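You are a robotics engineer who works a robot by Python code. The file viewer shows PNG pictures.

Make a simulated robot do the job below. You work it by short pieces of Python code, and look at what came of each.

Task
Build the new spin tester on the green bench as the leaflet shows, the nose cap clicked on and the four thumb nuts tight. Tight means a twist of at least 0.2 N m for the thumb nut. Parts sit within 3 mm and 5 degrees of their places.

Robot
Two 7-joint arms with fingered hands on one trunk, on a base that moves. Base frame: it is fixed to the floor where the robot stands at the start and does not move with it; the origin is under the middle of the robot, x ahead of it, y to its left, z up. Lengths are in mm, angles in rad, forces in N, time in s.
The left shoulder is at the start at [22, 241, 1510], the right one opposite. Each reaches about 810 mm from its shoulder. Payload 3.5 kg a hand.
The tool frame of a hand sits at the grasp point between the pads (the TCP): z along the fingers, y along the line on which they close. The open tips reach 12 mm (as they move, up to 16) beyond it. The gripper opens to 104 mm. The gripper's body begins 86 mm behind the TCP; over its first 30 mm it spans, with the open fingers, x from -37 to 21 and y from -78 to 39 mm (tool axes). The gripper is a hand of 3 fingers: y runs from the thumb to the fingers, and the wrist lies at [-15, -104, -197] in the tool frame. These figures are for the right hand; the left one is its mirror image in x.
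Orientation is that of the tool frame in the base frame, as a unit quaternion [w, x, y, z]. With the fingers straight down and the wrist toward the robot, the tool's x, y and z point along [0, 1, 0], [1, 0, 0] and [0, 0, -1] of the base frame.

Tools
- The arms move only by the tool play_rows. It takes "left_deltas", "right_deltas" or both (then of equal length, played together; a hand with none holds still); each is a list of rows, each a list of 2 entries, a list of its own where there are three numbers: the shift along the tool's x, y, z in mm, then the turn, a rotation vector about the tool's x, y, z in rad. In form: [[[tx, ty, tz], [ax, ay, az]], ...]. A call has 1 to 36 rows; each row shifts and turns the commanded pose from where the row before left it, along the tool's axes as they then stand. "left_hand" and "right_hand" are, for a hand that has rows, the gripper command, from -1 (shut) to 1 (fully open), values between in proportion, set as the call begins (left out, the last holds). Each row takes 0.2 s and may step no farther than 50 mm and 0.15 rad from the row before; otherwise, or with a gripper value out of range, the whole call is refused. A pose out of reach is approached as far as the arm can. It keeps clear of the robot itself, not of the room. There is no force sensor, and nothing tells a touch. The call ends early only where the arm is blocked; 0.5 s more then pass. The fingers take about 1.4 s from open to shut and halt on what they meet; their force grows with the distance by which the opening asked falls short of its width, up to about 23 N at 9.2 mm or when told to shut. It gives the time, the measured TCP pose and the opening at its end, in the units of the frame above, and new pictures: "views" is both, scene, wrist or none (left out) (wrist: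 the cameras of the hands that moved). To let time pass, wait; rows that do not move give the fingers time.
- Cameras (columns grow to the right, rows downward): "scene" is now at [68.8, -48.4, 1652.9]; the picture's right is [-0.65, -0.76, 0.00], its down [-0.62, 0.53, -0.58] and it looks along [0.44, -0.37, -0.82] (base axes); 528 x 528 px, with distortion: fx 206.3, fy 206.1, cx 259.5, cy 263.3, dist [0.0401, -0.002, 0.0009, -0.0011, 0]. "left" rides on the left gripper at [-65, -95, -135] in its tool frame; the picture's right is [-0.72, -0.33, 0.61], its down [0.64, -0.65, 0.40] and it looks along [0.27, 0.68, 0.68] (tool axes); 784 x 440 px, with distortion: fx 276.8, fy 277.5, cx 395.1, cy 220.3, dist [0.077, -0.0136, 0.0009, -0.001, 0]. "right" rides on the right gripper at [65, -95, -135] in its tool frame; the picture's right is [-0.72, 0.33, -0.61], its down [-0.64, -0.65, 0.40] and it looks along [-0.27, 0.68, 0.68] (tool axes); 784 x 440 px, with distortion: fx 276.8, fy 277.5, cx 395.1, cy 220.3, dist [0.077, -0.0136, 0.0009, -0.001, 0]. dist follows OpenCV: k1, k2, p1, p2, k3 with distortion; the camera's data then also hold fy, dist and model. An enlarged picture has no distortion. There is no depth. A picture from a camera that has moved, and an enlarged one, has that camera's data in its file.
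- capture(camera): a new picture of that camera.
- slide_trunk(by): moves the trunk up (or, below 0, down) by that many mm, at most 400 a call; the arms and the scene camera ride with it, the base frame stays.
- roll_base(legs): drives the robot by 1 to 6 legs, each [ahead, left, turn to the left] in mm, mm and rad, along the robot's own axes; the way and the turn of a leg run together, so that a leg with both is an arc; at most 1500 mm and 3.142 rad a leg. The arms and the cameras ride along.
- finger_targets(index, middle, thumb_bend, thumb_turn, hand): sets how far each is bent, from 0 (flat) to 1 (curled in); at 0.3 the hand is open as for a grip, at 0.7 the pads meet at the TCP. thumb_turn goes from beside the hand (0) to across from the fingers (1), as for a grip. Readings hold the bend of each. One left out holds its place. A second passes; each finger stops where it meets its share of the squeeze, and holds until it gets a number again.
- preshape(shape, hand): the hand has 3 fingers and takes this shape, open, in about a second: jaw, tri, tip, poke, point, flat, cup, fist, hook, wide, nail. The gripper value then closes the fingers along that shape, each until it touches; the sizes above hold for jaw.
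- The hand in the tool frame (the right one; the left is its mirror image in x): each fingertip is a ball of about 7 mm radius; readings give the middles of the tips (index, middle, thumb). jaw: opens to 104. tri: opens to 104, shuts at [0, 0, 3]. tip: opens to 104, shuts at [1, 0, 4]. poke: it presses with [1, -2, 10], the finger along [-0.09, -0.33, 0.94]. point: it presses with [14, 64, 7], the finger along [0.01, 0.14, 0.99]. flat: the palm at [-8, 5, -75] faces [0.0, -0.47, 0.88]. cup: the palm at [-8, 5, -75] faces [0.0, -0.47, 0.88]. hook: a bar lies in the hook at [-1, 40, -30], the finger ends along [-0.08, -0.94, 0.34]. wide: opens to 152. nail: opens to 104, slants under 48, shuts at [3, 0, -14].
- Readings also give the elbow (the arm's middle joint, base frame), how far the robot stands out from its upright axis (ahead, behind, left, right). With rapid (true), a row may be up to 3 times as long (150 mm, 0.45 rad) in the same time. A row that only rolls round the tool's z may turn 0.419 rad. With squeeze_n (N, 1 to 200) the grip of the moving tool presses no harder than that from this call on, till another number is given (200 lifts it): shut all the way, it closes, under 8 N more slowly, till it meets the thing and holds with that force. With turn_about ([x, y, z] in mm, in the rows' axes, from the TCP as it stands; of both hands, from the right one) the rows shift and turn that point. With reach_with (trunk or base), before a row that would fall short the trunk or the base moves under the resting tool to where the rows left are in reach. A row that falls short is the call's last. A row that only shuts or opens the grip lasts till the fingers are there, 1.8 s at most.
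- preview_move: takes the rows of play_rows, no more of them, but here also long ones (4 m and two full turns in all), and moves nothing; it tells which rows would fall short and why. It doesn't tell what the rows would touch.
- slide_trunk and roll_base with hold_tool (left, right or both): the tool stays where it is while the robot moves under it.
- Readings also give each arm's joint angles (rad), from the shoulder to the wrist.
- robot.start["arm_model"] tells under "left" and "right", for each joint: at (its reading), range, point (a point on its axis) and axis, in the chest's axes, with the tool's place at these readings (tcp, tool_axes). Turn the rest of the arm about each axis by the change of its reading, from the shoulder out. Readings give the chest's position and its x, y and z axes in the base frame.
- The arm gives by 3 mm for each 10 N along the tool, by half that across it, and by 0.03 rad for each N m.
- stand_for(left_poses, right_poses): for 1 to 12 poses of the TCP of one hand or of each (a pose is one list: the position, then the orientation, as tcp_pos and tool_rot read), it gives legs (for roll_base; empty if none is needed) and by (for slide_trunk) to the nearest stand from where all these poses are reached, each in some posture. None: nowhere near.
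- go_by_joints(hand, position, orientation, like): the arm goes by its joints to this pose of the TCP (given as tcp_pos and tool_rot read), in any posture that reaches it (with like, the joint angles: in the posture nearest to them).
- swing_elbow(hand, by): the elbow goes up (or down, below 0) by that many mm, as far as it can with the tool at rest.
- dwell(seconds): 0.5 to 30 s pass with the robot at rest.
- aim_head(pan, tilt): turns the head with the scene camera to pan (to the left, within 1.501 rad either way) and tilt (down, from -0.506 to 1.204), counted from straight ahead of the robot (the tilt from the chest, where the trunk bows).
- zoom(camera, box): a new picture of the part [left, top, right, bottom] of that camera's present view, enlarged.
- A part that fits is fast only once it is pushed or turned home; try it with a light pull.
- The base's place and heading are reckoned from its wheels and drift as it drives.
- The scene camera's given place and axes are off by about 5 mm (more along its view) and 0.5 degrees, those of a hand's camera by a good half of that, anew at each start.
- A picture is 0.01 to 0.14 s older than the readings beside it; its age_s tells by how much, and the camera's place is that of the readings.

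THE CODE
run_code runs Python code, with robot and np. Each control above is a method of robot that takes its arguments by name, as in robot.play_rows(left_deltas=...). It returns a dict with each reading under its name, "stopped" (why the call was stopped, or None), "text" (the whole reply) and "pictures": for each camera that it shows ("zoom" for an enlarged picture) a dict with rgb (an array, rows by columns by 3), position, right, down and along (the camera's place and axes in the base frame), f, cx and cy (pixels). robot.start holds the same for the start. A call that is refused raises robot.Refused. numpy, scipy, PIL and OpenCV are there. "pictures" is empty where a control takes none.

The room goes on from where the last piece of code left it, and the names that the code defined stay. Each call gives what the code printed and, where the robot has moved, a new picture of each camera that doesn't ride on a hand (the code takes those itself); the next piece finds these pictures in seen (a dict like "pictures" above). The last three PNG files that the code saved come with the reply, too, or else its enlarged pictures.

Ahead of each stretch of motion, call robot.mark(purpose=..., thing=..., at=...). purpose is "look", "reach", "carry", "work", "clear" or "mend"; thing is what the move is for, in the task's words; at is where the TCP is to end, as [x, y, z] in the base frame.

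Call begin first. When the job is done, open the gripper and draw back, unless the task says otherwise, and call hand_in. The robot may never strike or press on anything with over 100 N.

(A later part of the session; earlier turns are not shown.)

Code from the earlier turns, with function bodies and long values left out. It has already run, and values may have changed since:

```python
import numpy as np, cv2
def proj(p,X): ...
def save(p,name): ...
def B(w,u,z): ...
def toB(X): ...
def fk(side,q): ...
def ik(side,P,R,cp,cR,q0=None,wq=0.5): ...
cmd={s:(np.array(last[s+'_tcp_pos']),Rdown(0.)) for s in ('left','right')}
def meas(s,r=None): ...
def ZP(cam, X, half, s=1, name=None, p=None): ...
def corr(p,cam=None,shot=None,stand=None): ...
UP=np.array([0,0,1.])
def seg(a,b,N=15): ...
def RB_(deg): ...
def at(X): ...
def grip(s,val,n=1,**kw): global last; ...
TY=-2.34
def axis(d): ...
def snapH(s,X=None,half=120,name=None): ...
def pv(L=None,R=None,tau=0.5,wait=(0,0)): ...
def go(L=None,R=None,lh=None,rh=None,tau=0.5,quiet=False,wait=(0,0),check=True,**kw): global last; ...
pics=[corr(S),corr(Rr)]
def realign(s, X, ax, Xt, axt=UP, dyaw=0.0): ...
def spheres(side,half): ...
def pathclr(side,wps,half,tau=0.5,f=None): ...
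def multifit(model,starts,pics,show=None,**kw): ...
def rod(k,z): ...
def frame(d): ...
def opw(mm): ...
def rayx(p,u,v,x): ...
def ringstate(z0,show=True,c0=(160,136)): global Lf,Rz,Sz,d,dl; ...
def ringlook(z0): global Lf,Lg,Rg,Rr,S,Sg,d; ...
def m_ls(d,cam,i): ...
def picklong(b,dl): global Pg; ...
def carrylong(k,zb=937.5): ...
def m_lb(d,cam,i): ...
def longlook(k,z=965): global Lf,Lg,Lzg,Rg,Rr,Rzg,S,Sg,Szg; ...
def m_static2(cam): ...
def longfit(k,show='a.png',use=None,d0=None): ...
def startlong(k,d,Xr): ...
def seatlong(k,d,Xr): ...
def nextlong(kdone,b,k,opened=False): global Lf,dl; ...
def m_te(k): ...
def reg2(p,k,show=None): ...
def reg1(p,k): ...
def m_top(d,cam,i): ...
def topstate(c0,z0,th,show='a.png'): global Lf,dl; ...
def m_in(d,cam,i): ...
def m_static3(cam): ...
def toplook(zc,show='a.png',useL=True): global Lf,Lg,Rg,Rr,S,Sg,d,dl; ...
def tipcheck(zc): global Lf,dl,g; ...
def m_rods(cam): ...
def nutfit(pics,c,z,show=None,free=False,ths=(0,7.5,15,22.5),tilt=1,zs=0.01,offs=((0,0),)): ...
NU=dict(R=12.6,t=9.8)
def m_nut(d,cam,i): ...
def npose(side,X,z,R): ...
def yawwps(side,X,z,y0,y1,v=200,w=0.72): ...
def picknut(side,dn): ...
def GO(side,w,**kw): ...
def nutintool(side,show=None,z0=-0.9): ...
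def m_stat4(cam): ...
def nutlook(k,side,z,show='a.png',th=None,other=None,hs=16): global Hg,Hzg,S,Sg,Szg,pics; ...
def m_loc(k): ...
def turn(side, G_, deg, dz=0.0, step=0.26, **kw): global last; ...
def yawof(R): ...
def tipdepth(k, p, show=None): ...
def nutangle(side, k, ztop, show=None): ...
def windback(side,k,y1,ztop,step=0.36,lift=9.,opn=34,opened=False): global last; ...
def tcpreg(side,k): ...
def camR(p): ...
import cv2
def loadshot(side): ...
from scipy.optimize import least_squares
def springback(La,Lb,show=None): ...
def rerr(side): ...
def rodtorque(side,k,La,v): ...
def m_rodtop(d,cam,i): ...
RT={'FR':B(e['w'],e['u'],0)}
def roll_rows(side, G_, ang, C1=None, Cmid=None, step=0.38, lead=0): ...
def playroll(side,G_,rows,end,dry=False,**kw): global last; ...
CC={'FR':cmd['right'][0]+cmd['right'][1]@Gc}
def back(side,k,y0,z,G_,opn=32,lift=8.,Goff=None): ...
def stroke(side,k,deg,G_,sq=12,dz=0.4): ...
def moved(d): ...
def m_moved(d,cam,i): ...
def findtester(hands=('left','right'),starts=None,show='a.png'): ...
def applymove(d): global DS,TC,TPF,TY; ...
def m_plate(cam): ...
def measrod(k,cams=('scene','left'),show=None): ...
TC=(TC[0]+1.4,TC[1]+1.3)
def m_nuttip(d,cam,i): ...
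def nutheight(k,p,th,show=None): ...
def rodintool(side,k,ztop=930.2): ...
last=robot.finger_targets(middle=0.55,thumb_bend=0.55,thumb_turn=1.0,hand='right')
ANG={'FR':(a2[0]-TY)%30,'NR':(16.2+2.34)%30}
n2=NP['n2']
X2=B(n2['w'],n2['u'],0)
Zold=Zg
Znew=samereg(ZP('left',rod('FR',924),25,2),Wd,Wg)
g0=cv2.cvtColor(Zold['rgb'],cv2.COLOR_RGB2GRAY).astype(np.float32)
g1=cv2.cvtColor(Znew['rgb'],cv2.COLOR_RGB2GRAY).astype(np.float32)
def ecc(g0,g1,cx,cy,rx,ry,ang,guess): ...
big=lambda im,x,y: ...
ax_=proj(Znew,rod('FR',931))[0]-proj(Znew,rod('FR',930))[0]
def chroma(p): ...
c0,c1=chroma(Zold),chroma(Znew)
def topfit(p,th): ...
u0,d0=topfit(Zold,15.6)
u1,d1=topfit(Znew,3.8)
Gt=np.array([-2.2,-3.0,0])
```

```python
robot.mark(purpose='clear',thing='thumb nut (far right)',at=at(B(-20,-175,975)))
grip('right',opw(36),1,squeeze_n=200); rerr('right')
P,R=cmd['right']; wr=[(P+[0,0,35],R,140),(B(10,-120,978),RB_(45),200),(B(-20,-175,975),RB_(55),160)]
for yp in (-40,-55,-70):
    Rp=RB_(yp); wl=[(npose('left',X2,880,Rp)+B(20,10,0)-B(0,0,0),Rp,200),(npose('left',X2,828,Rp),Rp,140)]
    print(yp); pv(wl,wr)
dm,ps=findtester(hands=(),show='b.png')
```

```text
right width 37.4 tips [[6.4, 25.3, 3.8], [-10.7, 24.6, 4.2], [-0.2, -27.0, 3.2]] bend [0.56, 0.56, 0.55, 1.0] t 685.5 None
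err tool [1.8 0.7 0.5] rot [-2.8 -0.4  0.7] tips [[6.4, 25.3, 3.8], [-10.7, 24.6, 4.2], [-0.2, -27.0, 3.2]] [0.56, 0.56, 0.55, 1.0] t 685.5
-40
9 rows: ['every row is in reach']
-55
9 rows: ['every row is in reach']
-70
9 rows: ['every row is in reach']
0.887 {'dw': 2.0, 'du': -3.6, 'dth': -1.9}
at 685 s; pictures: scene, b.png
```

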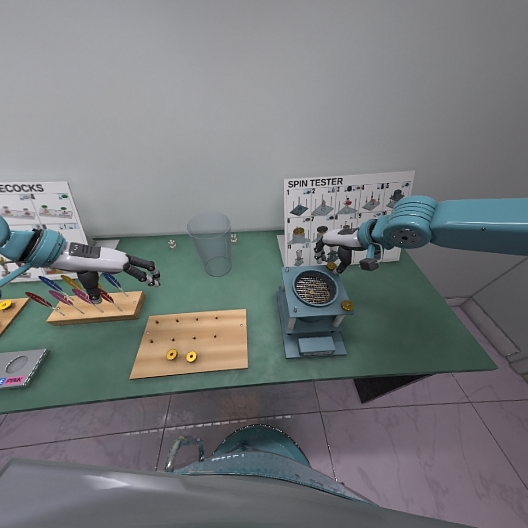

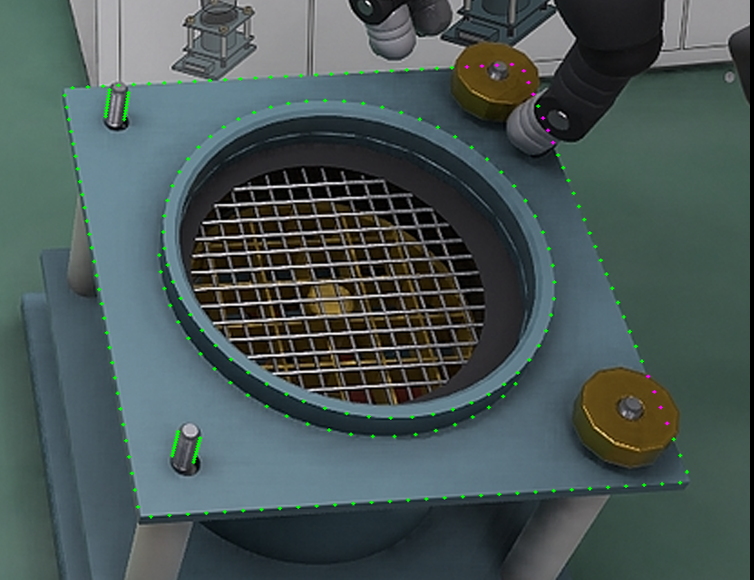

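```python
applymove(dict(dw=dm['dw']-0.3,du=dm['du']+0.25,dth=dm['dth'])); print(TC,TY)
a2=nutangle('right','FR',930.1); print('FR to the tester %.1f'%((a2[0]-TY)%30),ANG)
Rp=RB_(-40); wl=[(npose('left',X2,880,Rp)+B(20,10,0)-B(0,0,0),Rp,200),(npose('left',X2,828,Rp),Rp,140)]
P,R=cmd['right']; wr=[(P+[0,0,20],R,90),(P+[0,0,42],R,160),(B(10,-120,978),RB_(45),200),(B(-20,-175,975),RB_(55),160)]
robot.mark(purpose='reach',thing='thumb nut (third)',at=at(npose('left',X2,799,Rp)))
go(wl,wr,lh=opw(38),tau=0.4,quiet=True); rerr('left'); rerr('right')
pH=corr(snapH('left',B(n2['w'],n2['u'],796),60))
dn=nutfit([pH],(n2['w'],n2['u']),800.4,ths=(0,10,20),offs=((0,0),(2,0),(-2,0),(0,2),(0,-2)),show='a.png')
```

```text
(np.float64(-2.554175729058879), np.float64(10.126508651179766)) -0.4400905448787378
nut angle 2.3 (score 0.36), to hand 0.3, tip depth -2.35 (score 0.70), seen offset -1.6 -1.2
FR to the tester 2.7 {'FR': np.float64(2.354099727313374), 'NR': 18.54}
9 rows: ['every row is in reach']
err tool [0.3 0.3 0.1] rot [-0.8 -4.4 -9.8] tips [[-6.0, 26.4, 4.3], [11.2, 25.4, 3.9], [0.0, -26.3, 3.5]] [0.56, 0.55, 0.55, 1.0] t 687.7
err tool [ 1.3 -0.2  1.1] rot [ 0.9 -2.7  2. ] tips [[6.4, 25.3, 3.8], [-10.7, 24.6, 4.2], [0.7, -26.4, 2.9]] [0.56, 0.56, 0.56, 1.0] t 687.7
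0.223 {'w': -104.0, 'u': 326.9, 'z': 800.4, 'th': 18.0, 'tw': 0.4, 'tu': 0.2}
0.161 {'w': -103.8, 'u': 326.2, 'z': 800.4, 'th': -3.3, 'tw': -0.2, 'tu': -0.0}
0.155 {'w': -103.4, 'u': 325.9, 'z': 800.4, 'th': -2.2, 'tw': -0.1, 'tu': -0.0}
at 688 s; pictures: scene, a.png
```

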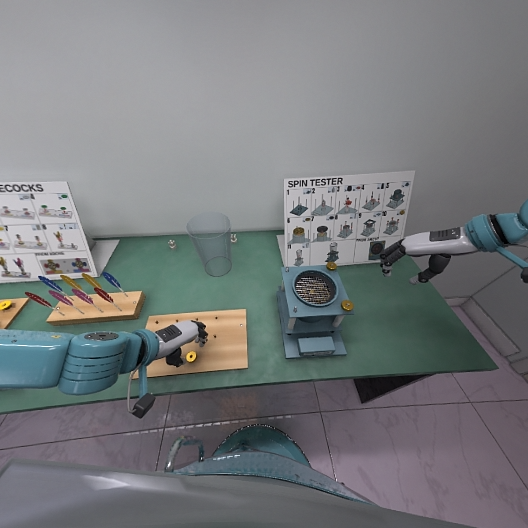

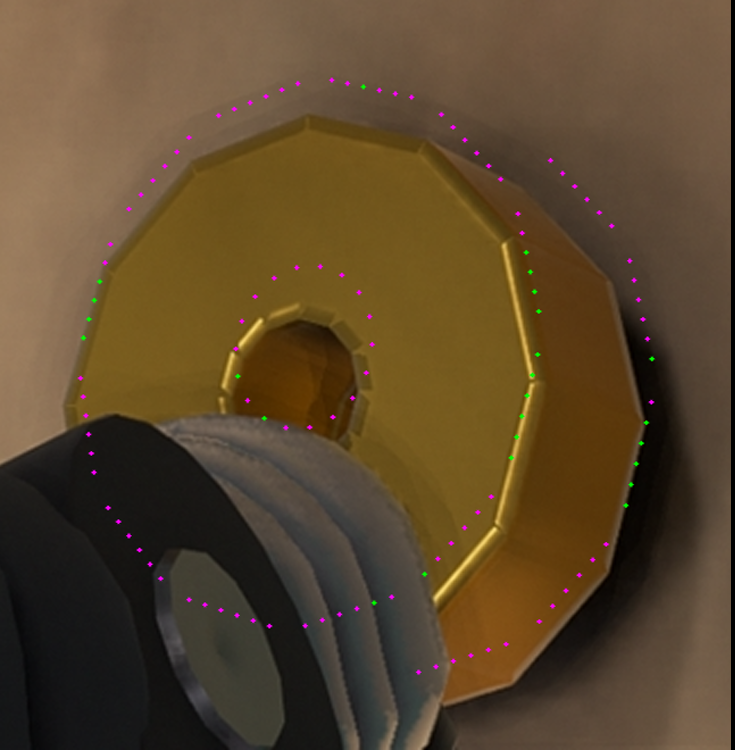

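```python
dn=nutfit([pH],(n2['w'],n2['u']),800.4,ths=(21,),offs=[(a,b) for a in (-4,-2,0,2) for b in (2,4,6,8)],show='a.png')
Pm_,Rm_=meas('left'); print('nut in tool',(Rm_.T@(B(dn['w'],dn['u'],800.4)-Pm_)).round(1))
ps_=corr(ZP('scene',B(n2['w'],n2['u'],797),12,2)); ds=nutfit([ps_],(n2['w'],n2['u']),800.4,ths=(21,),offs=[(a,b) for a in (-2,0,2) for b in (-2,0,2)],show='b.png')
```

```text
0.603 {'w': -104.1, 'u': 329.1, 'z': 800.4, 'th': 18.2, 'tw': 0.3, 'tu': 0.7}
0.603 {'w': -104.1, 'u': 329.1, 'z': 800.4, 'th': 18.2, 'tw': 0.3, 'tu': 0.7}
0.603 {'w': -104.1, 'u': 329.1, 'z': 800.4, 'th': 18.2, 'tw': 0.3, 'tu': 0.7}
nut in tool [ 6.2 -6.  27.5]
0.273 {'w': -105.4, 'u': 326.1, 'z': 800.4, 'th': 16.3, 'tw': 0.0, 'tu': 0.1}
0.176 {'w': -102.8, 'u': 326.1, 'z': 800.4, 'th': 33.6, 'tw': -0.1, 'tu': 0.0}
0.151 {'w': -104.0, 'u': 325.8, 'z': 800.4, 'th': 40.0, 'tw': -0.0, 'tu': 0.0}
at 688 s; pictures: a.png, b.png
```

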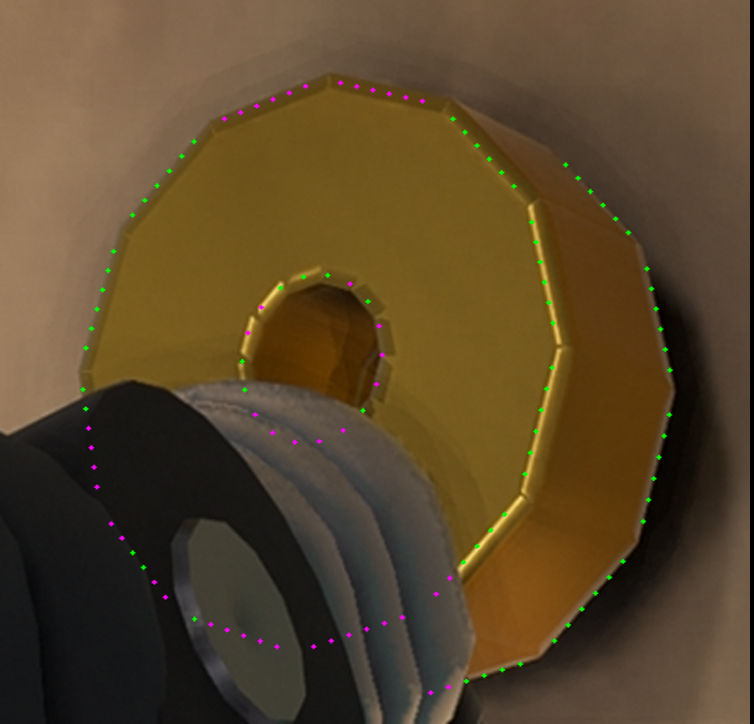

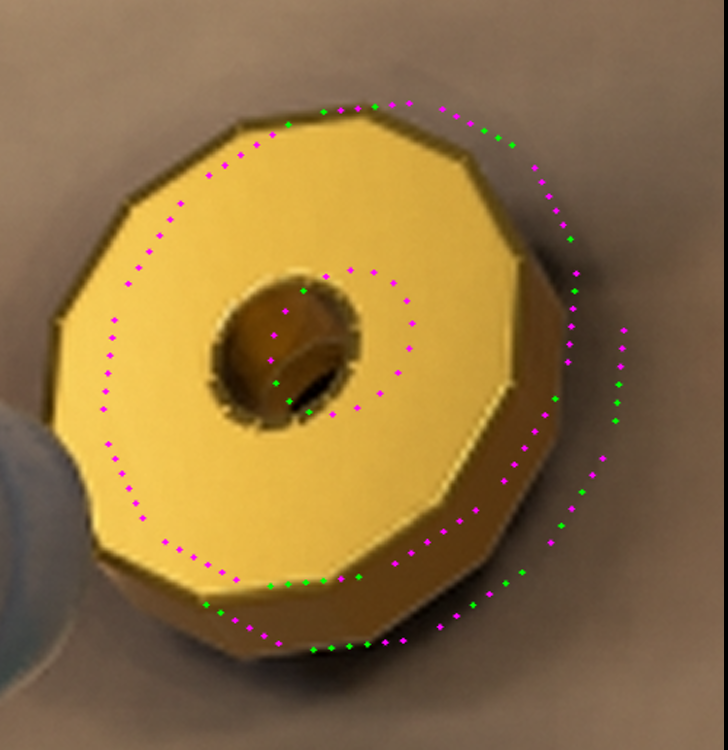

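```python
ds=nutfit([ps_,pH],(dn['w'],dn['u']),800.4,ths=(18.2,),zs=3,offs=[(a,b) for a in (-1.5,0,1.5) for b in (-1.5,0,1.5)],show='b.png')
picknut('left',dict(dn,z=799.6)); rerr('left')
dn2,p_=nutintool('left',show='a.png')
```

```text
0.52 {'w': -106.3, 'u': 328.5, 'z': 802.7, 'th': 18.3, 'tw': -0.7, 'tu': -0.8}
0.515 {'w': -106.3, 'u': 328.5, 'z': 802.7, 'th': 18.4, 'tw': -0.7, 'tu': -0.7}
0.514 {'w': -106.3, 'u': 328.5, 'z': 802.7, 'th': 18.5, 'tw': -0.7, 'tu': -0.7}
move [  0.3   6.3 -29.2]
5 rows: ['every row is in reach']
left width 17.5 tips [[-5.6, 15.9, 5.0], [11.0, 13.1, 4.2], [0.2, -20.8, 2.7]] bend [0.63, 0.65, 0.61, 1.0] t 690.0 None
err tool [-0.4  0.2 -1.4] rot [-3.2 -3.1 -1.5] tips [[-5.6, 15.9, 5.0], [11.0, 13.1, 4.2], [0.2, -20.8, 2.7]] [0.63, 0.65, 0.61, 1.0] t 690.0
0.59 {'w': -103.1, 'u': 328.2, 'z': 799.9, 'th': 20.6, 'tw': -8.7, 'tu': -13.1}
0.589 {'w': -103.1, 'u': 328.2, 'z': 799.9, 'th': -9.5, 'tw': -9.4, 'tu': -11.2}
0.587 {'w': -103.1, 'u': 328.2, 'z': 799.9, 'th': 20.6, 'tw': -9.2, 'tu': -12.2}
nut in tool [3.1 0.7 0.3] [-0.  0. -1.] angle 20.6
at 690 s; pictures: scene, b.png, a.png
```

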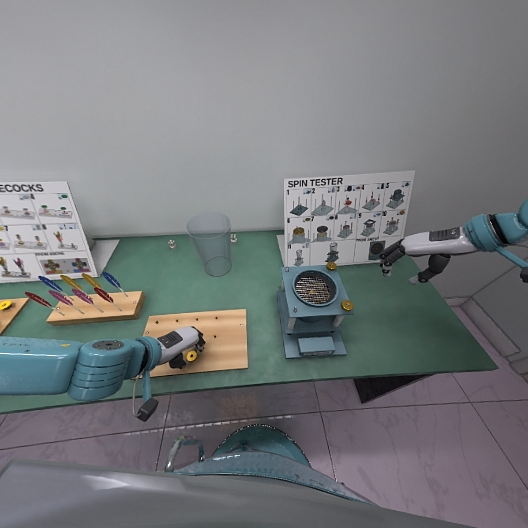

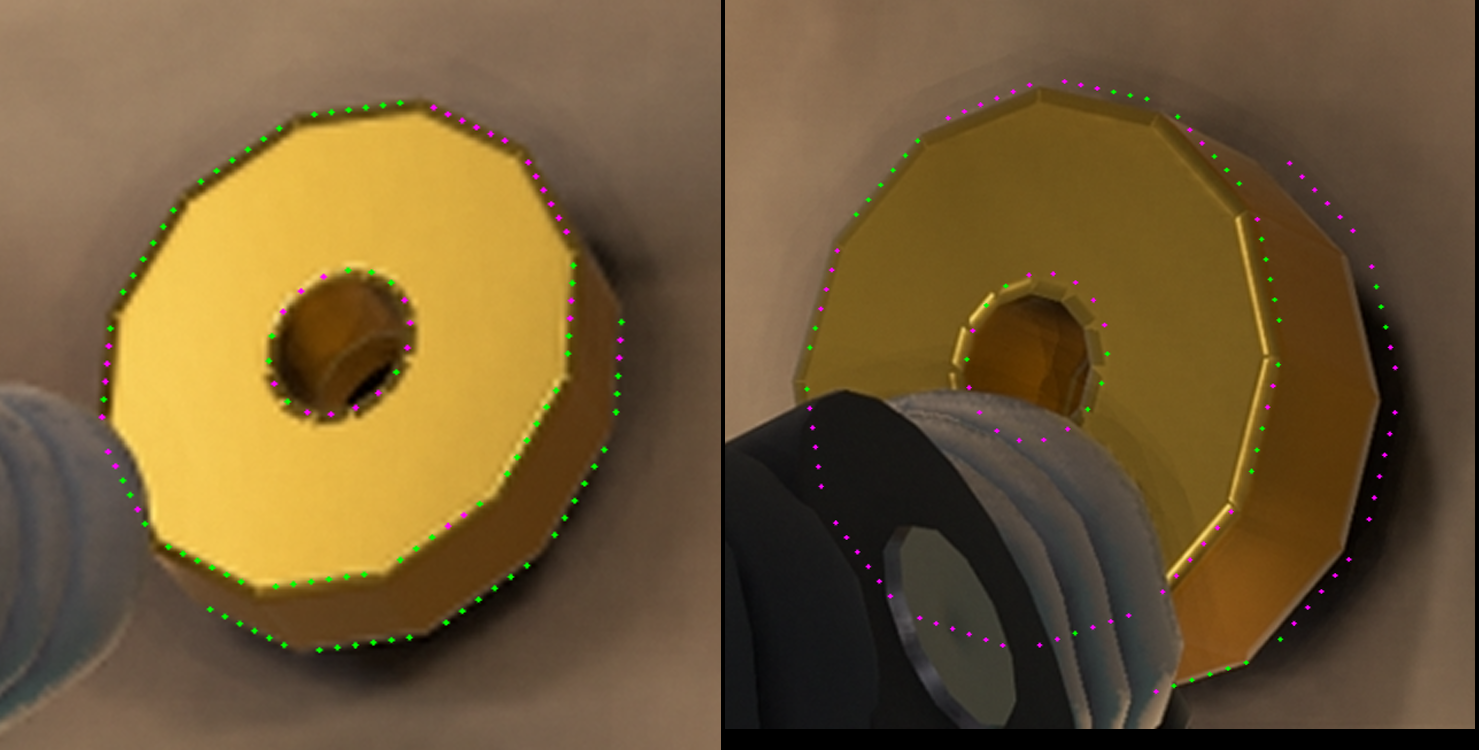

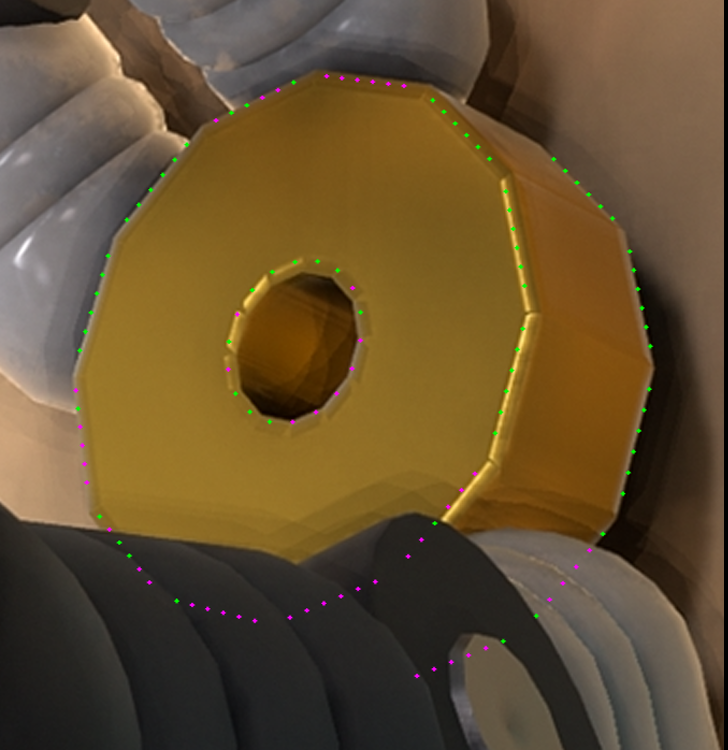

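```python
cp=np.array(last['chest position']); cR=np.array(last['chest axes']).T
camS=np.array(robot.capture(camera='scene')['pictures']['scene']['position']); camRr=np.array(robot.capture(camera='right')['pictures']['right']['position'])
def los(side,k,y,cam,z=951):
    R=RB_(y); P=npose(side,rod(k,0),z,R); q,e_=ik(side,P,R,cp,cR,q0=np.array(last[side+'_joint angles']))
    pts=fk(side,q)[2]; J=[cp+cR@np.array(p_) for p_ in pts]
    X,r,n=spheres(side,17); X=P+X@R.T
    arm=np.array([J[3]*(1-t)+J[5]*t for t in np.linspace(0,1,12)]+[J[5]*(1-t)+(P+R@[0,-45,-110])*t for t in np.linspace(0,1,6)])
    T=rod(k,z-3); d=cam-T; d/=np.linalg.norm(d)
    f=lambda Y,r_:np.linalg.norm((Y-T)-np.outer(np.clip((Y-T)@d,0,None),d),axis=1)-r_
    far=np.linalg.norm(X-T,axis=1)>35
    return round(float(f(arm,45).min())),round(float(f(X[far],np.array(r)[far]).min()))
for k in ('FL','NL'):
    print(k,[(y,los('left',k,y,camS),los('left',k,y,camRr)) for y in range(-90,71,20)])
```

```text
FL [(-90, (32, 15), (75, 3)), (-70, (20, 9), (73, 10)), (-50, (8, -13), (70, 18)), (-30, (-1, -7), (64, 21)), (-10, (-2, -4), (57, 17)), (10, (2, 4), (48, 10)), (30, (4, 11), (41, 3)), (50, (15, 17), (38, -1)), (70, (18, 20), (40, 3))]
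NL [(-90, (14, 13), (75, 0)), (-70, (0, 7), (74, 1)), (-50, (-14, -2), (72, 9)), (-30, (-23, -9), (68, 17)), (-10, (-25, -16), (61, 21)), (10, (-18, 1), (53, 16)), (30, (2, 13), (44, 9)), (50, (21, 17), (36, 1)), (70, (32, 17), (33, -3))]
at 690 s; pictures: none, as the robot has not moved
```

```python
P,R=cmd['left']
for ye in (60,70):
    Re=RB_(ye); Ph=npose('left',rod('FL',0),951,Re)
    w=[(P+[0,0,30],R,120),(B(-60,290,920),RB_(-25),220,0.7),(B(-10,200,980),RB_(10),220,0.7),(Ph+[0,0,26],RB_(ye-8),220,0.7),(Ph,Re,70,0.7)]
    pv(w,None); pathclr('left',w,17)
```

```text
18 rows: ['left hand would fall short: row 4, 5, 6 (row 4: joint 4 at its end (1 is at the shoulder); short by 27.0 mm and 0.052 rad; another posture of the arm reaches the last pose; with reach_with the robot looks for a place from which the rows are in reach)']
18 {'FL': (11.9, 't3', 17), 'FR': (89.2, 't2', 17), 'NL': (88.5, 't3', 12), 'NR': (137.0, 't2', 17), 'tube': (129.9, 'm1', 10), 'duct': (41.4, 't3', 17), 'mesh': (33.1, 't3', 17), 'sFR': (95.0, 't2', 17), 'sNR': (140.6, 't2', 17), 'sFL': (28.2, 't3', 17), 'sNL': (97.1, 't3', 12), 'f1': (230.9, 'x', 0), 'f2': (204.4, 'x', 0), 'top': (18.7, 't3', 17), 'cFL': (22.0, 'i3', 17), 'cFR': (85.3, 't2', 17), 'cNL': (86.3, 't3', 12), 'cNR': (131.7, 't2', 17), 'plate': (22.5, 't3', 17), 'fan': (95.6, 't3', 17)}
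19 rows: ['left hand would fall short: row 4, 5, 6 (row 4: joint 4 at its end (1 is at the shoulder); short by 28.0 mm and 0.07 rad; another posture of the arm reaches the last pose; with reach_with the robot looks for a place from which the rows are in reach)']
19 {'FL': (11.9, 't3', 18), 'FR': (87.7, 't2', 18), 'NL': (88.8, 't3', 12), 'NR': (139.4, 't2', 18), 'tube': (130.3, 'm1', 10), 'duct': (42.1, 't3', 18), 'mesh': (33.8, 't3', 18), 'sFR': (93.7, 't2', 18), 'sNR': (142.9, 't2', 18), 'sFL': (28.3, 't3', 18), 'sNL': (97.3, 't3', 12), 'f1': (230.9, 'x', 0), 'f2': (204.4, 'x', 0), 'top': (19.7, 't3', 18), 'cFL': (22.0, 'i3', 18), 'cFR': (83.9, 't2', 18), 'cNL': (86.5, 't3', 12), 'cNR': (134.0, 't2', 18), 'plate': (22.5, 't3', 18), 'fan': (96.0, 't3', 18)}
at 690 s; pictures: scene
```

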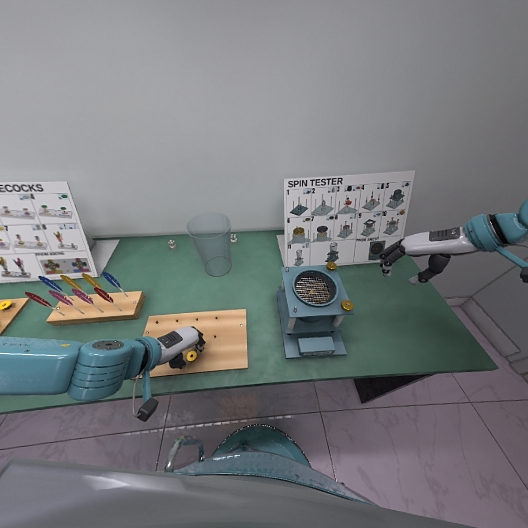

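```python
Re=RB_(68); Ph=npose('left',rod('FL',0),951,Re)
w=[(P+[0,0,28],R,120),(B(-25,285,885),RB_(-38),220,0.7),(B(30,195,975),RB_(5),220,0.7),(Ph+[0,0,26],RB_(60),220,0.7),(Ph,Re,70,0.7)]
ok=pv(w,None); pathclr('left',w,17)
if ok:
    robot.mark(purpose='carry',thing='thumb nut (third) onto the far-left rod',at=at(npose('left',rod('FL',0),933,Re)))
    go(w,None,quiet=True); rerr('left'); print(last['left_joint angles'])
    d=nutlook('FL','left',951,other='right')
```

```text
21 rows: ['every row is in reach']
21 {'FL': (11.9, 't3', 20), 'FR': (87.9, 't2', 20), 'NL': (99.8, 't2', 14), 'NR': (138.8, 't2', 20), 'tube': (94.3, 'm1', 9), 'duct': (42.0, 't3', 20), 'mesh': (33.7, 't3', 20), 'sFR': (93.9, 't2', 20), 'sNR': (142.4, 't2', 20), 'sFL': (28.2, 't3', 20), 'sNL': (107.0, 't3', 15), 'f1': (227.5, 'x', 3), 'f2': (204.4, 'x', 0), 'top': (19.5, 't3', 20), 'cFL': (22.0, 'i3', 20), 'cFR': (84.2, 't2', 20), 'cNL': (96.7, 't3', 14), 'cNR': (133.5, 't2', 20), 'plate': (22.5, 't3', 20), 'fan': (95.9, 't3', 20)}
21 rows: ['every row is in reach']
err tool [-0.1 -1.2  1.4] rot [ 0.6 -4.4 -4.1] tips [[-5.8, 14.7, 3.7], [11.4, 11.7, 4.2], [-0.8, -18.3, 3.3]] [0.64, 0.66, 0.62, 1.0] t 694.7
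[1.581, -0.347, -1.656, 0.768, 1.117, -1.969, 2.419]
0.467 {'w': 60.6, 'u': 69.2, 'z': 950.9, 'th': 8.3, 'tw': -9.7, 'tu': 11.6}
0.428 {'w': 60.2, 'u': 69.1, 'z': 951.0, 'th': 8.6, 'tw': -27.8, 'tu': -8.7}
0.427 {'w': 60.7, 'u': 69.1, 'z': 950.8, 'th': 8.1, 'tw': -14.6, 'tu': -8.9}
top offset 2.8 -0.4 z 950.9 | bottom offset 2.9 -0.6 | tilt -10 12 | angle 8.3
at 695 s; pictures: scene, b.png, c.png, a.png
```

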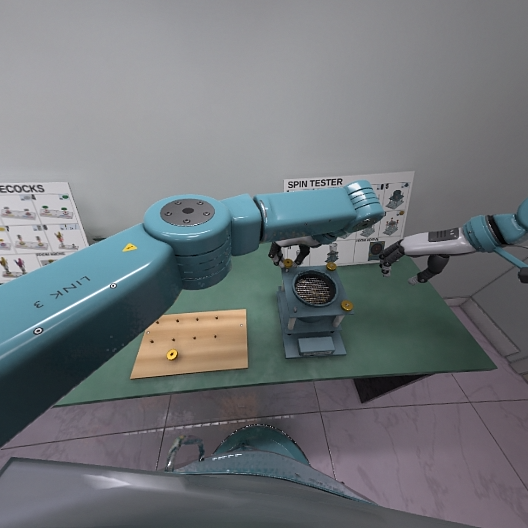

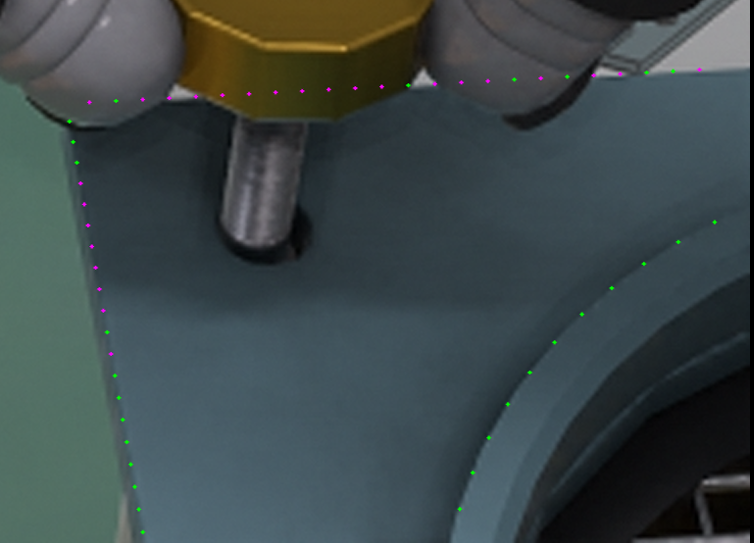

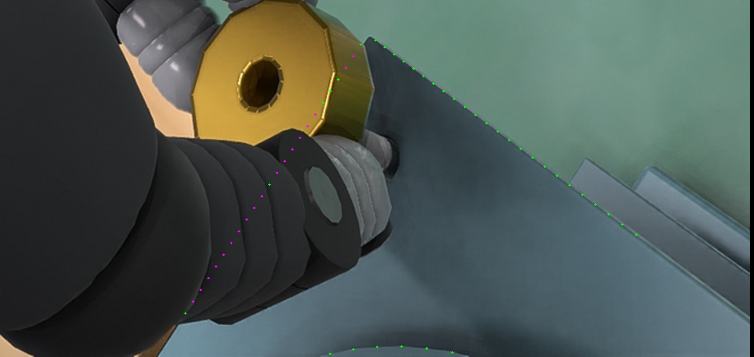

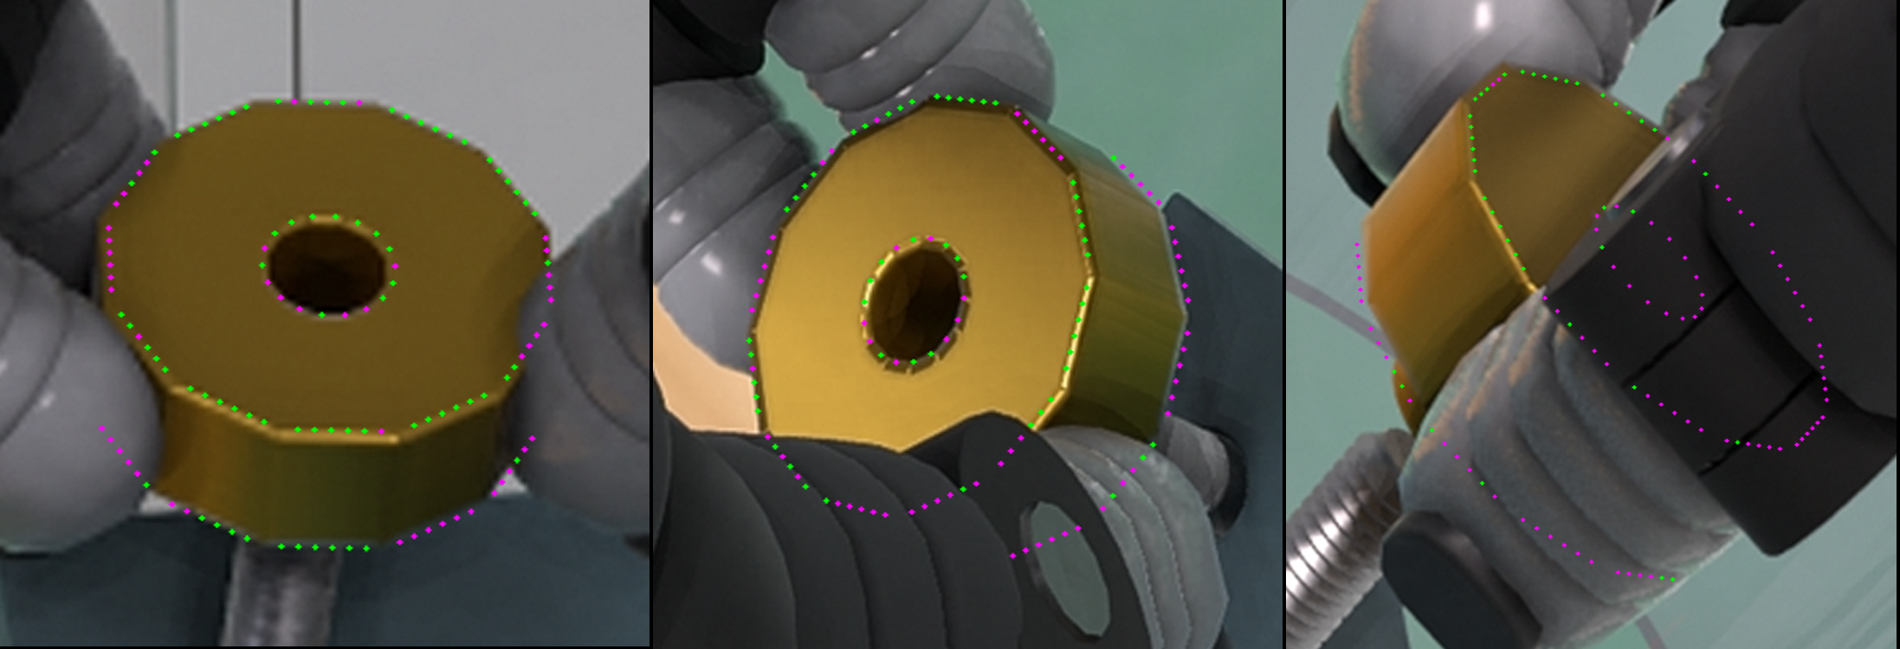

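```python
c=toB(rod('FL',0))
e=multifit(m_rodtop,[dict(w=c[0]+a,u=c[1]+b) for a in (-1,0,1) for b in (-1,0,1)],[pics[0],pics[2]],Ss=(20,12,7,4,3),show='d.png'); print('rod',e['w']-c[0],e['u']-c[1])
assert abs(e['w']-c[0])<1.3 and abs(e['u']-c[1])<1.3
RT['FL']=B(e['w'],e['u'],0)
X=B(d['w'],d['u'],d['z'])-axis(d)*14
Pn,Rn=realign('left',X,np.array(UP,float),np.r_[RT['FL'][:2],X[2]-3])
go([(Pn,Rn,20)],None,tau=0.2,quiet=True); rerr('left')
d=nutlook('FL','left',948,th=d['th'])
print('bottom to the rod',toB(B(d['w'],d['u'],d['z'])-axis(d)*14)[:2]-toB(RT['FL'])[:2])
```

```text
0.916 {'w': 57.8, 'u': 69.8}
0.916 {'w': 57.8, 'u': 69.8}
0.916 {'w': 57.8, 'u': 69.8}
rod -0.005496899144205258 0.16309109092986773
3 rows: ['every row is in reach']
err tool [-0.1  0.3 -0.5] rot [ 0.6 -4.4 -4.1] tips [[-5.8, 14.7, 3.7], [11.4, 11.7, 4.2], [-0.8, -18.3, 3.3]] [0.64, 0.66, 0.62, 1.0] t 695.7
0.54 {'w': 58.4, 'u': 70.1, 'z': 948.2, 'th': 8.5, 'tw': -9.4, 'tu': 9.4}
0.492 {'w': 58.1, 'u': 70.0, 'z': 947.9, 'th': 9.4, 'tw': -52.2, 'tu': 8.4}
0.492 {'w': 58.1, 'u': 70.0, 'z': 947.9, 'th': 9.3, 'tw': -52.1, 'tu': 8.6}
top offset 0.5 0.5 z 948.2 | bottom offset 0.7 0.3 | tilt -9 9 | angle 8.5
bottom to the rod [0.7 0.2]
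at 696 s; pictures: scene, b.png, c.png, a.png
```

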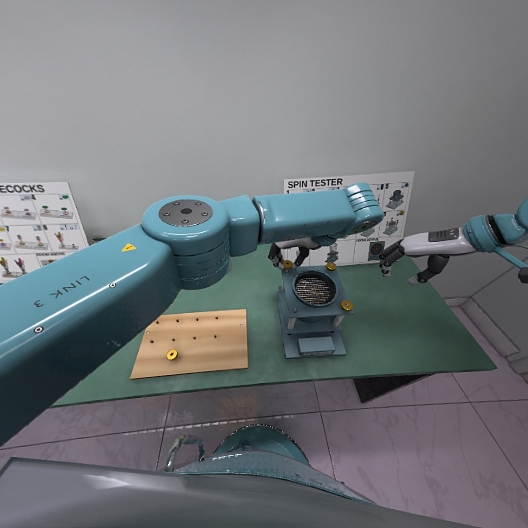

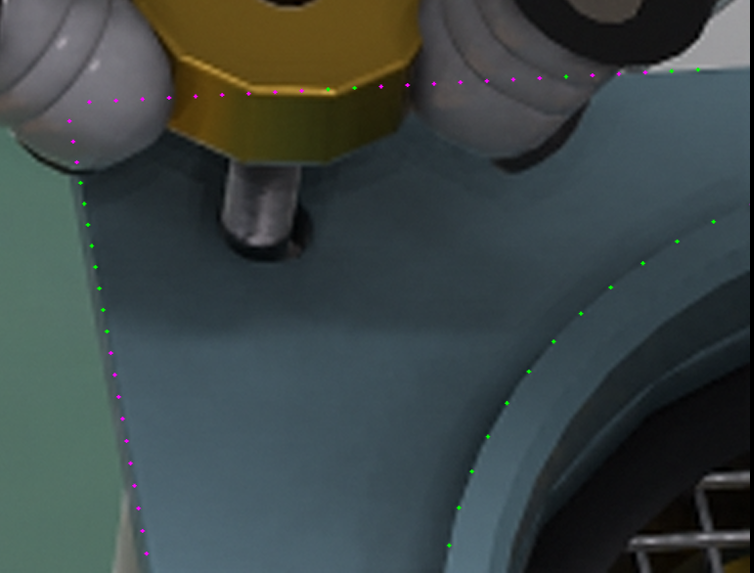

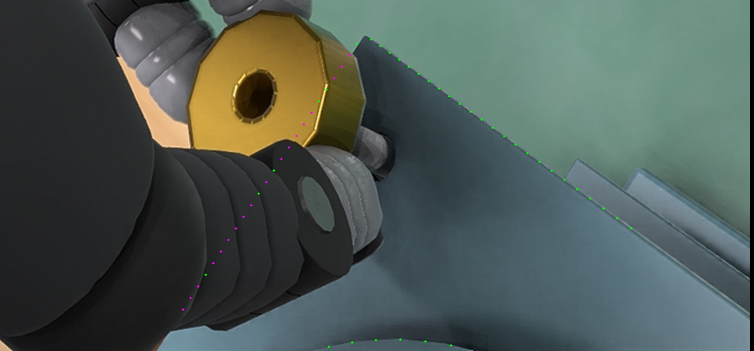

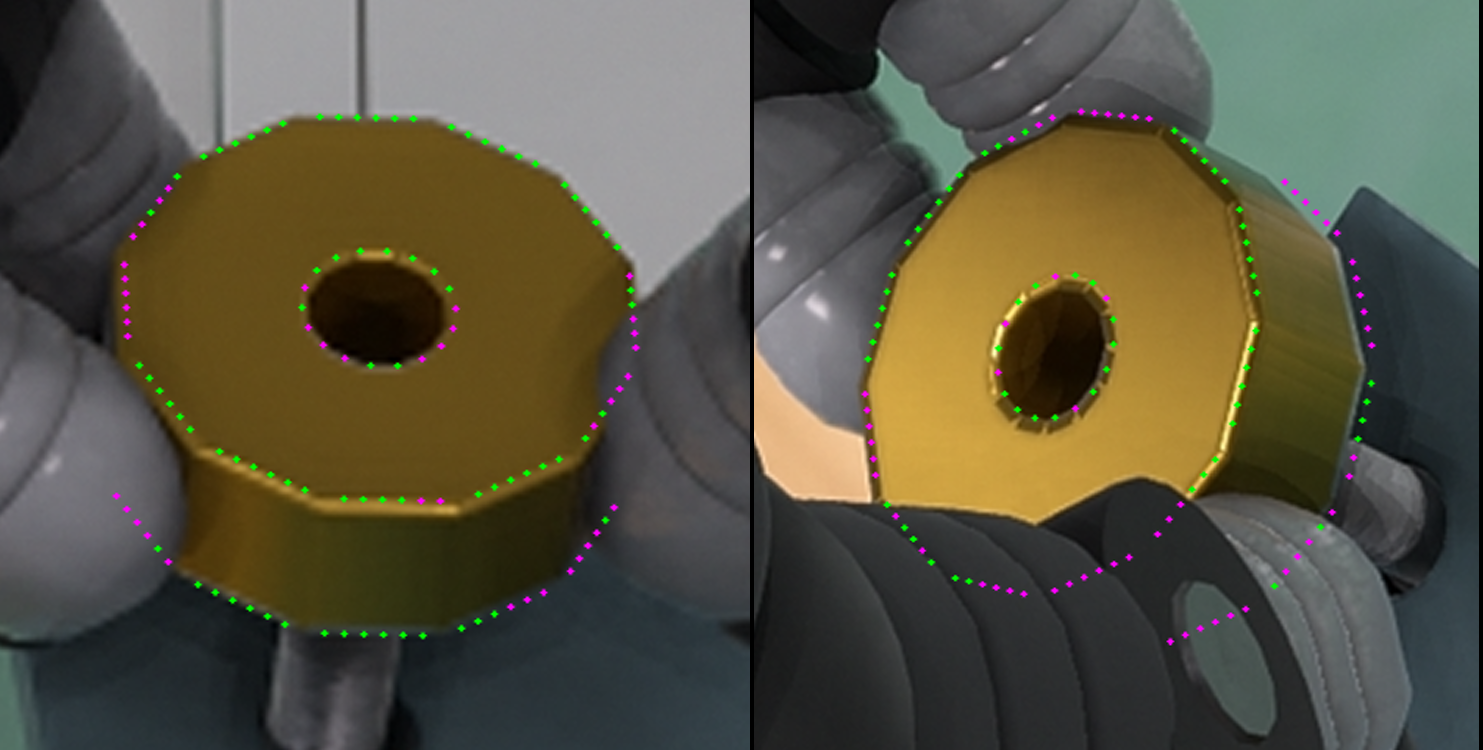

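```python
P,R=cmd['left']; dl=B(-0.7,-0.2,0)-B(0,0,0)
go([(P+dl+[0,0,-2],R,15),(P+dl+[0,0,-14.7],R,20)],None,tau=0.2,quiet=True); rerr('left')
a0=nutangle('left','FL',934.4,show='a.png')
rt,zr=rodintool('left','FL',934.4)
GL=np.array([2.2,-0.3,0])
for deg in (160,190,202,215):
    rows,end=roll_rows('left',GL,np.radians(deg)); print(deg,playroll('left',GL,rows,end,dry=True).split('\n')[0][:200])
```

```text
5 rows: ['every row is in reach']
err tool [0.5 0.2 0.2] rot [-0.1 -6.3 -4.1] tips [[-5.8, 14.7, 3.7], [11.4, 11.7, 4.2], [-0.8, -18.3, 3.3]] [0.64, 0.66, 0.62, 1.0] t 697.0
nut angle 8.8 (score 0.49), to hand 1.0, tip depth 1.80 (score 0.62), seen offset -1.7 0.7
cmd z 933.3, measured z 933.1, by the plate z 931.9; grip point off the rod [-3.1  0.6]
0.486 {'w': 56.1, 'u': 70.3, 'th': 8.7}
0.482 {'w': 56.1, 'u': 70.3, 'th': 8.8}
0.482 {'w': 56.1, 'u': 70.3, 'th': 8.8}
rod in tool: by the plate [-0.7 -0.6  0. ] by the nut [ 0.3 -0.2 -0. ] nut angle 8.7
160 every row is in reach
190 every row is in reach
202 every row is in reach
215 every row is in reach
at 697 s; pictures: scene, a.png
```

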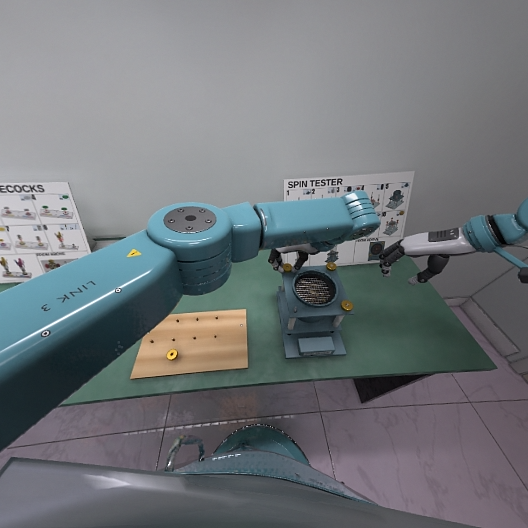

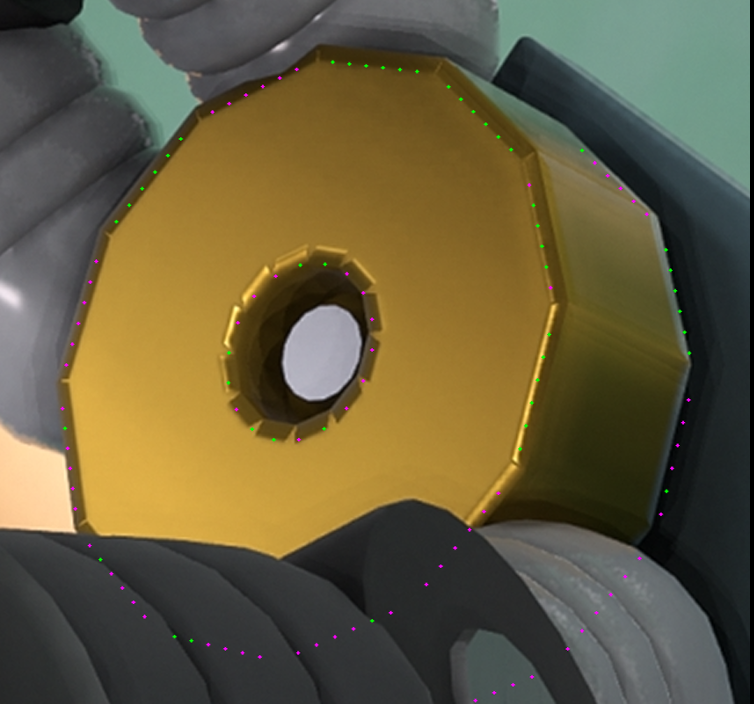

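```python
robot.mark(purpose='work',thing='thumb nut (far left): screw down',at=at(cmd['left'][0]))
G0L=np.array([0.3,-0.8,0]); P,R=cmd['left']; C=P+R@G0L; CC['FL']=C.copy()
rows,end=roll_rows('left',G0L,np.radians(202),Cmid=C+[0,0,-0.3],C1=C+[0,0,-0.6]); playroll('left',G0L,rows,end,squeeze_n=12)
a1=nutangle('left','FL',933.8,show='a.png'); Preg=tcpreg('left','FL'); print('rod in tool',(meas('left')[1].T@(rod('FL',Preg[2])-Preg)).round(1)); print(last['left_joint angles'],last['chest position'])
q=ZP('right',rod('FL',925),45,2,name='b.png'); q=ZP('scene',rod('FL',925),20,2,name='c.png')
```

```text
yaw -134 err tool [ 0.4  1.2 -1. ] rot [-5.5 -1.5 -3.8] tips [[-6.7, 14.0, 4.0], [11.0, 11.0, 4.0], [-0.1, -19.2, 2.2]] [0.64, 0.67, 0.62, 1.0] t 700.2
nut angle 16.4 (score 0.44), to hand 0.6, tip depth 1.39 (score 0.66), seen offset 0.1 -1.2
cmd z 932.7, measured z 933.7, by the plate z 933.8; grip point off the rod [-1.2 -1.5]
rod in tool [ 2.2 -3.1  0. ]
[1.496, 0.014, -1.454, 0.756, 1.998, -1.426, -1.501] [148.7, -406.3, 1214.6]
at 700 s; pictures: scene, a.png, b.png, c.png
```

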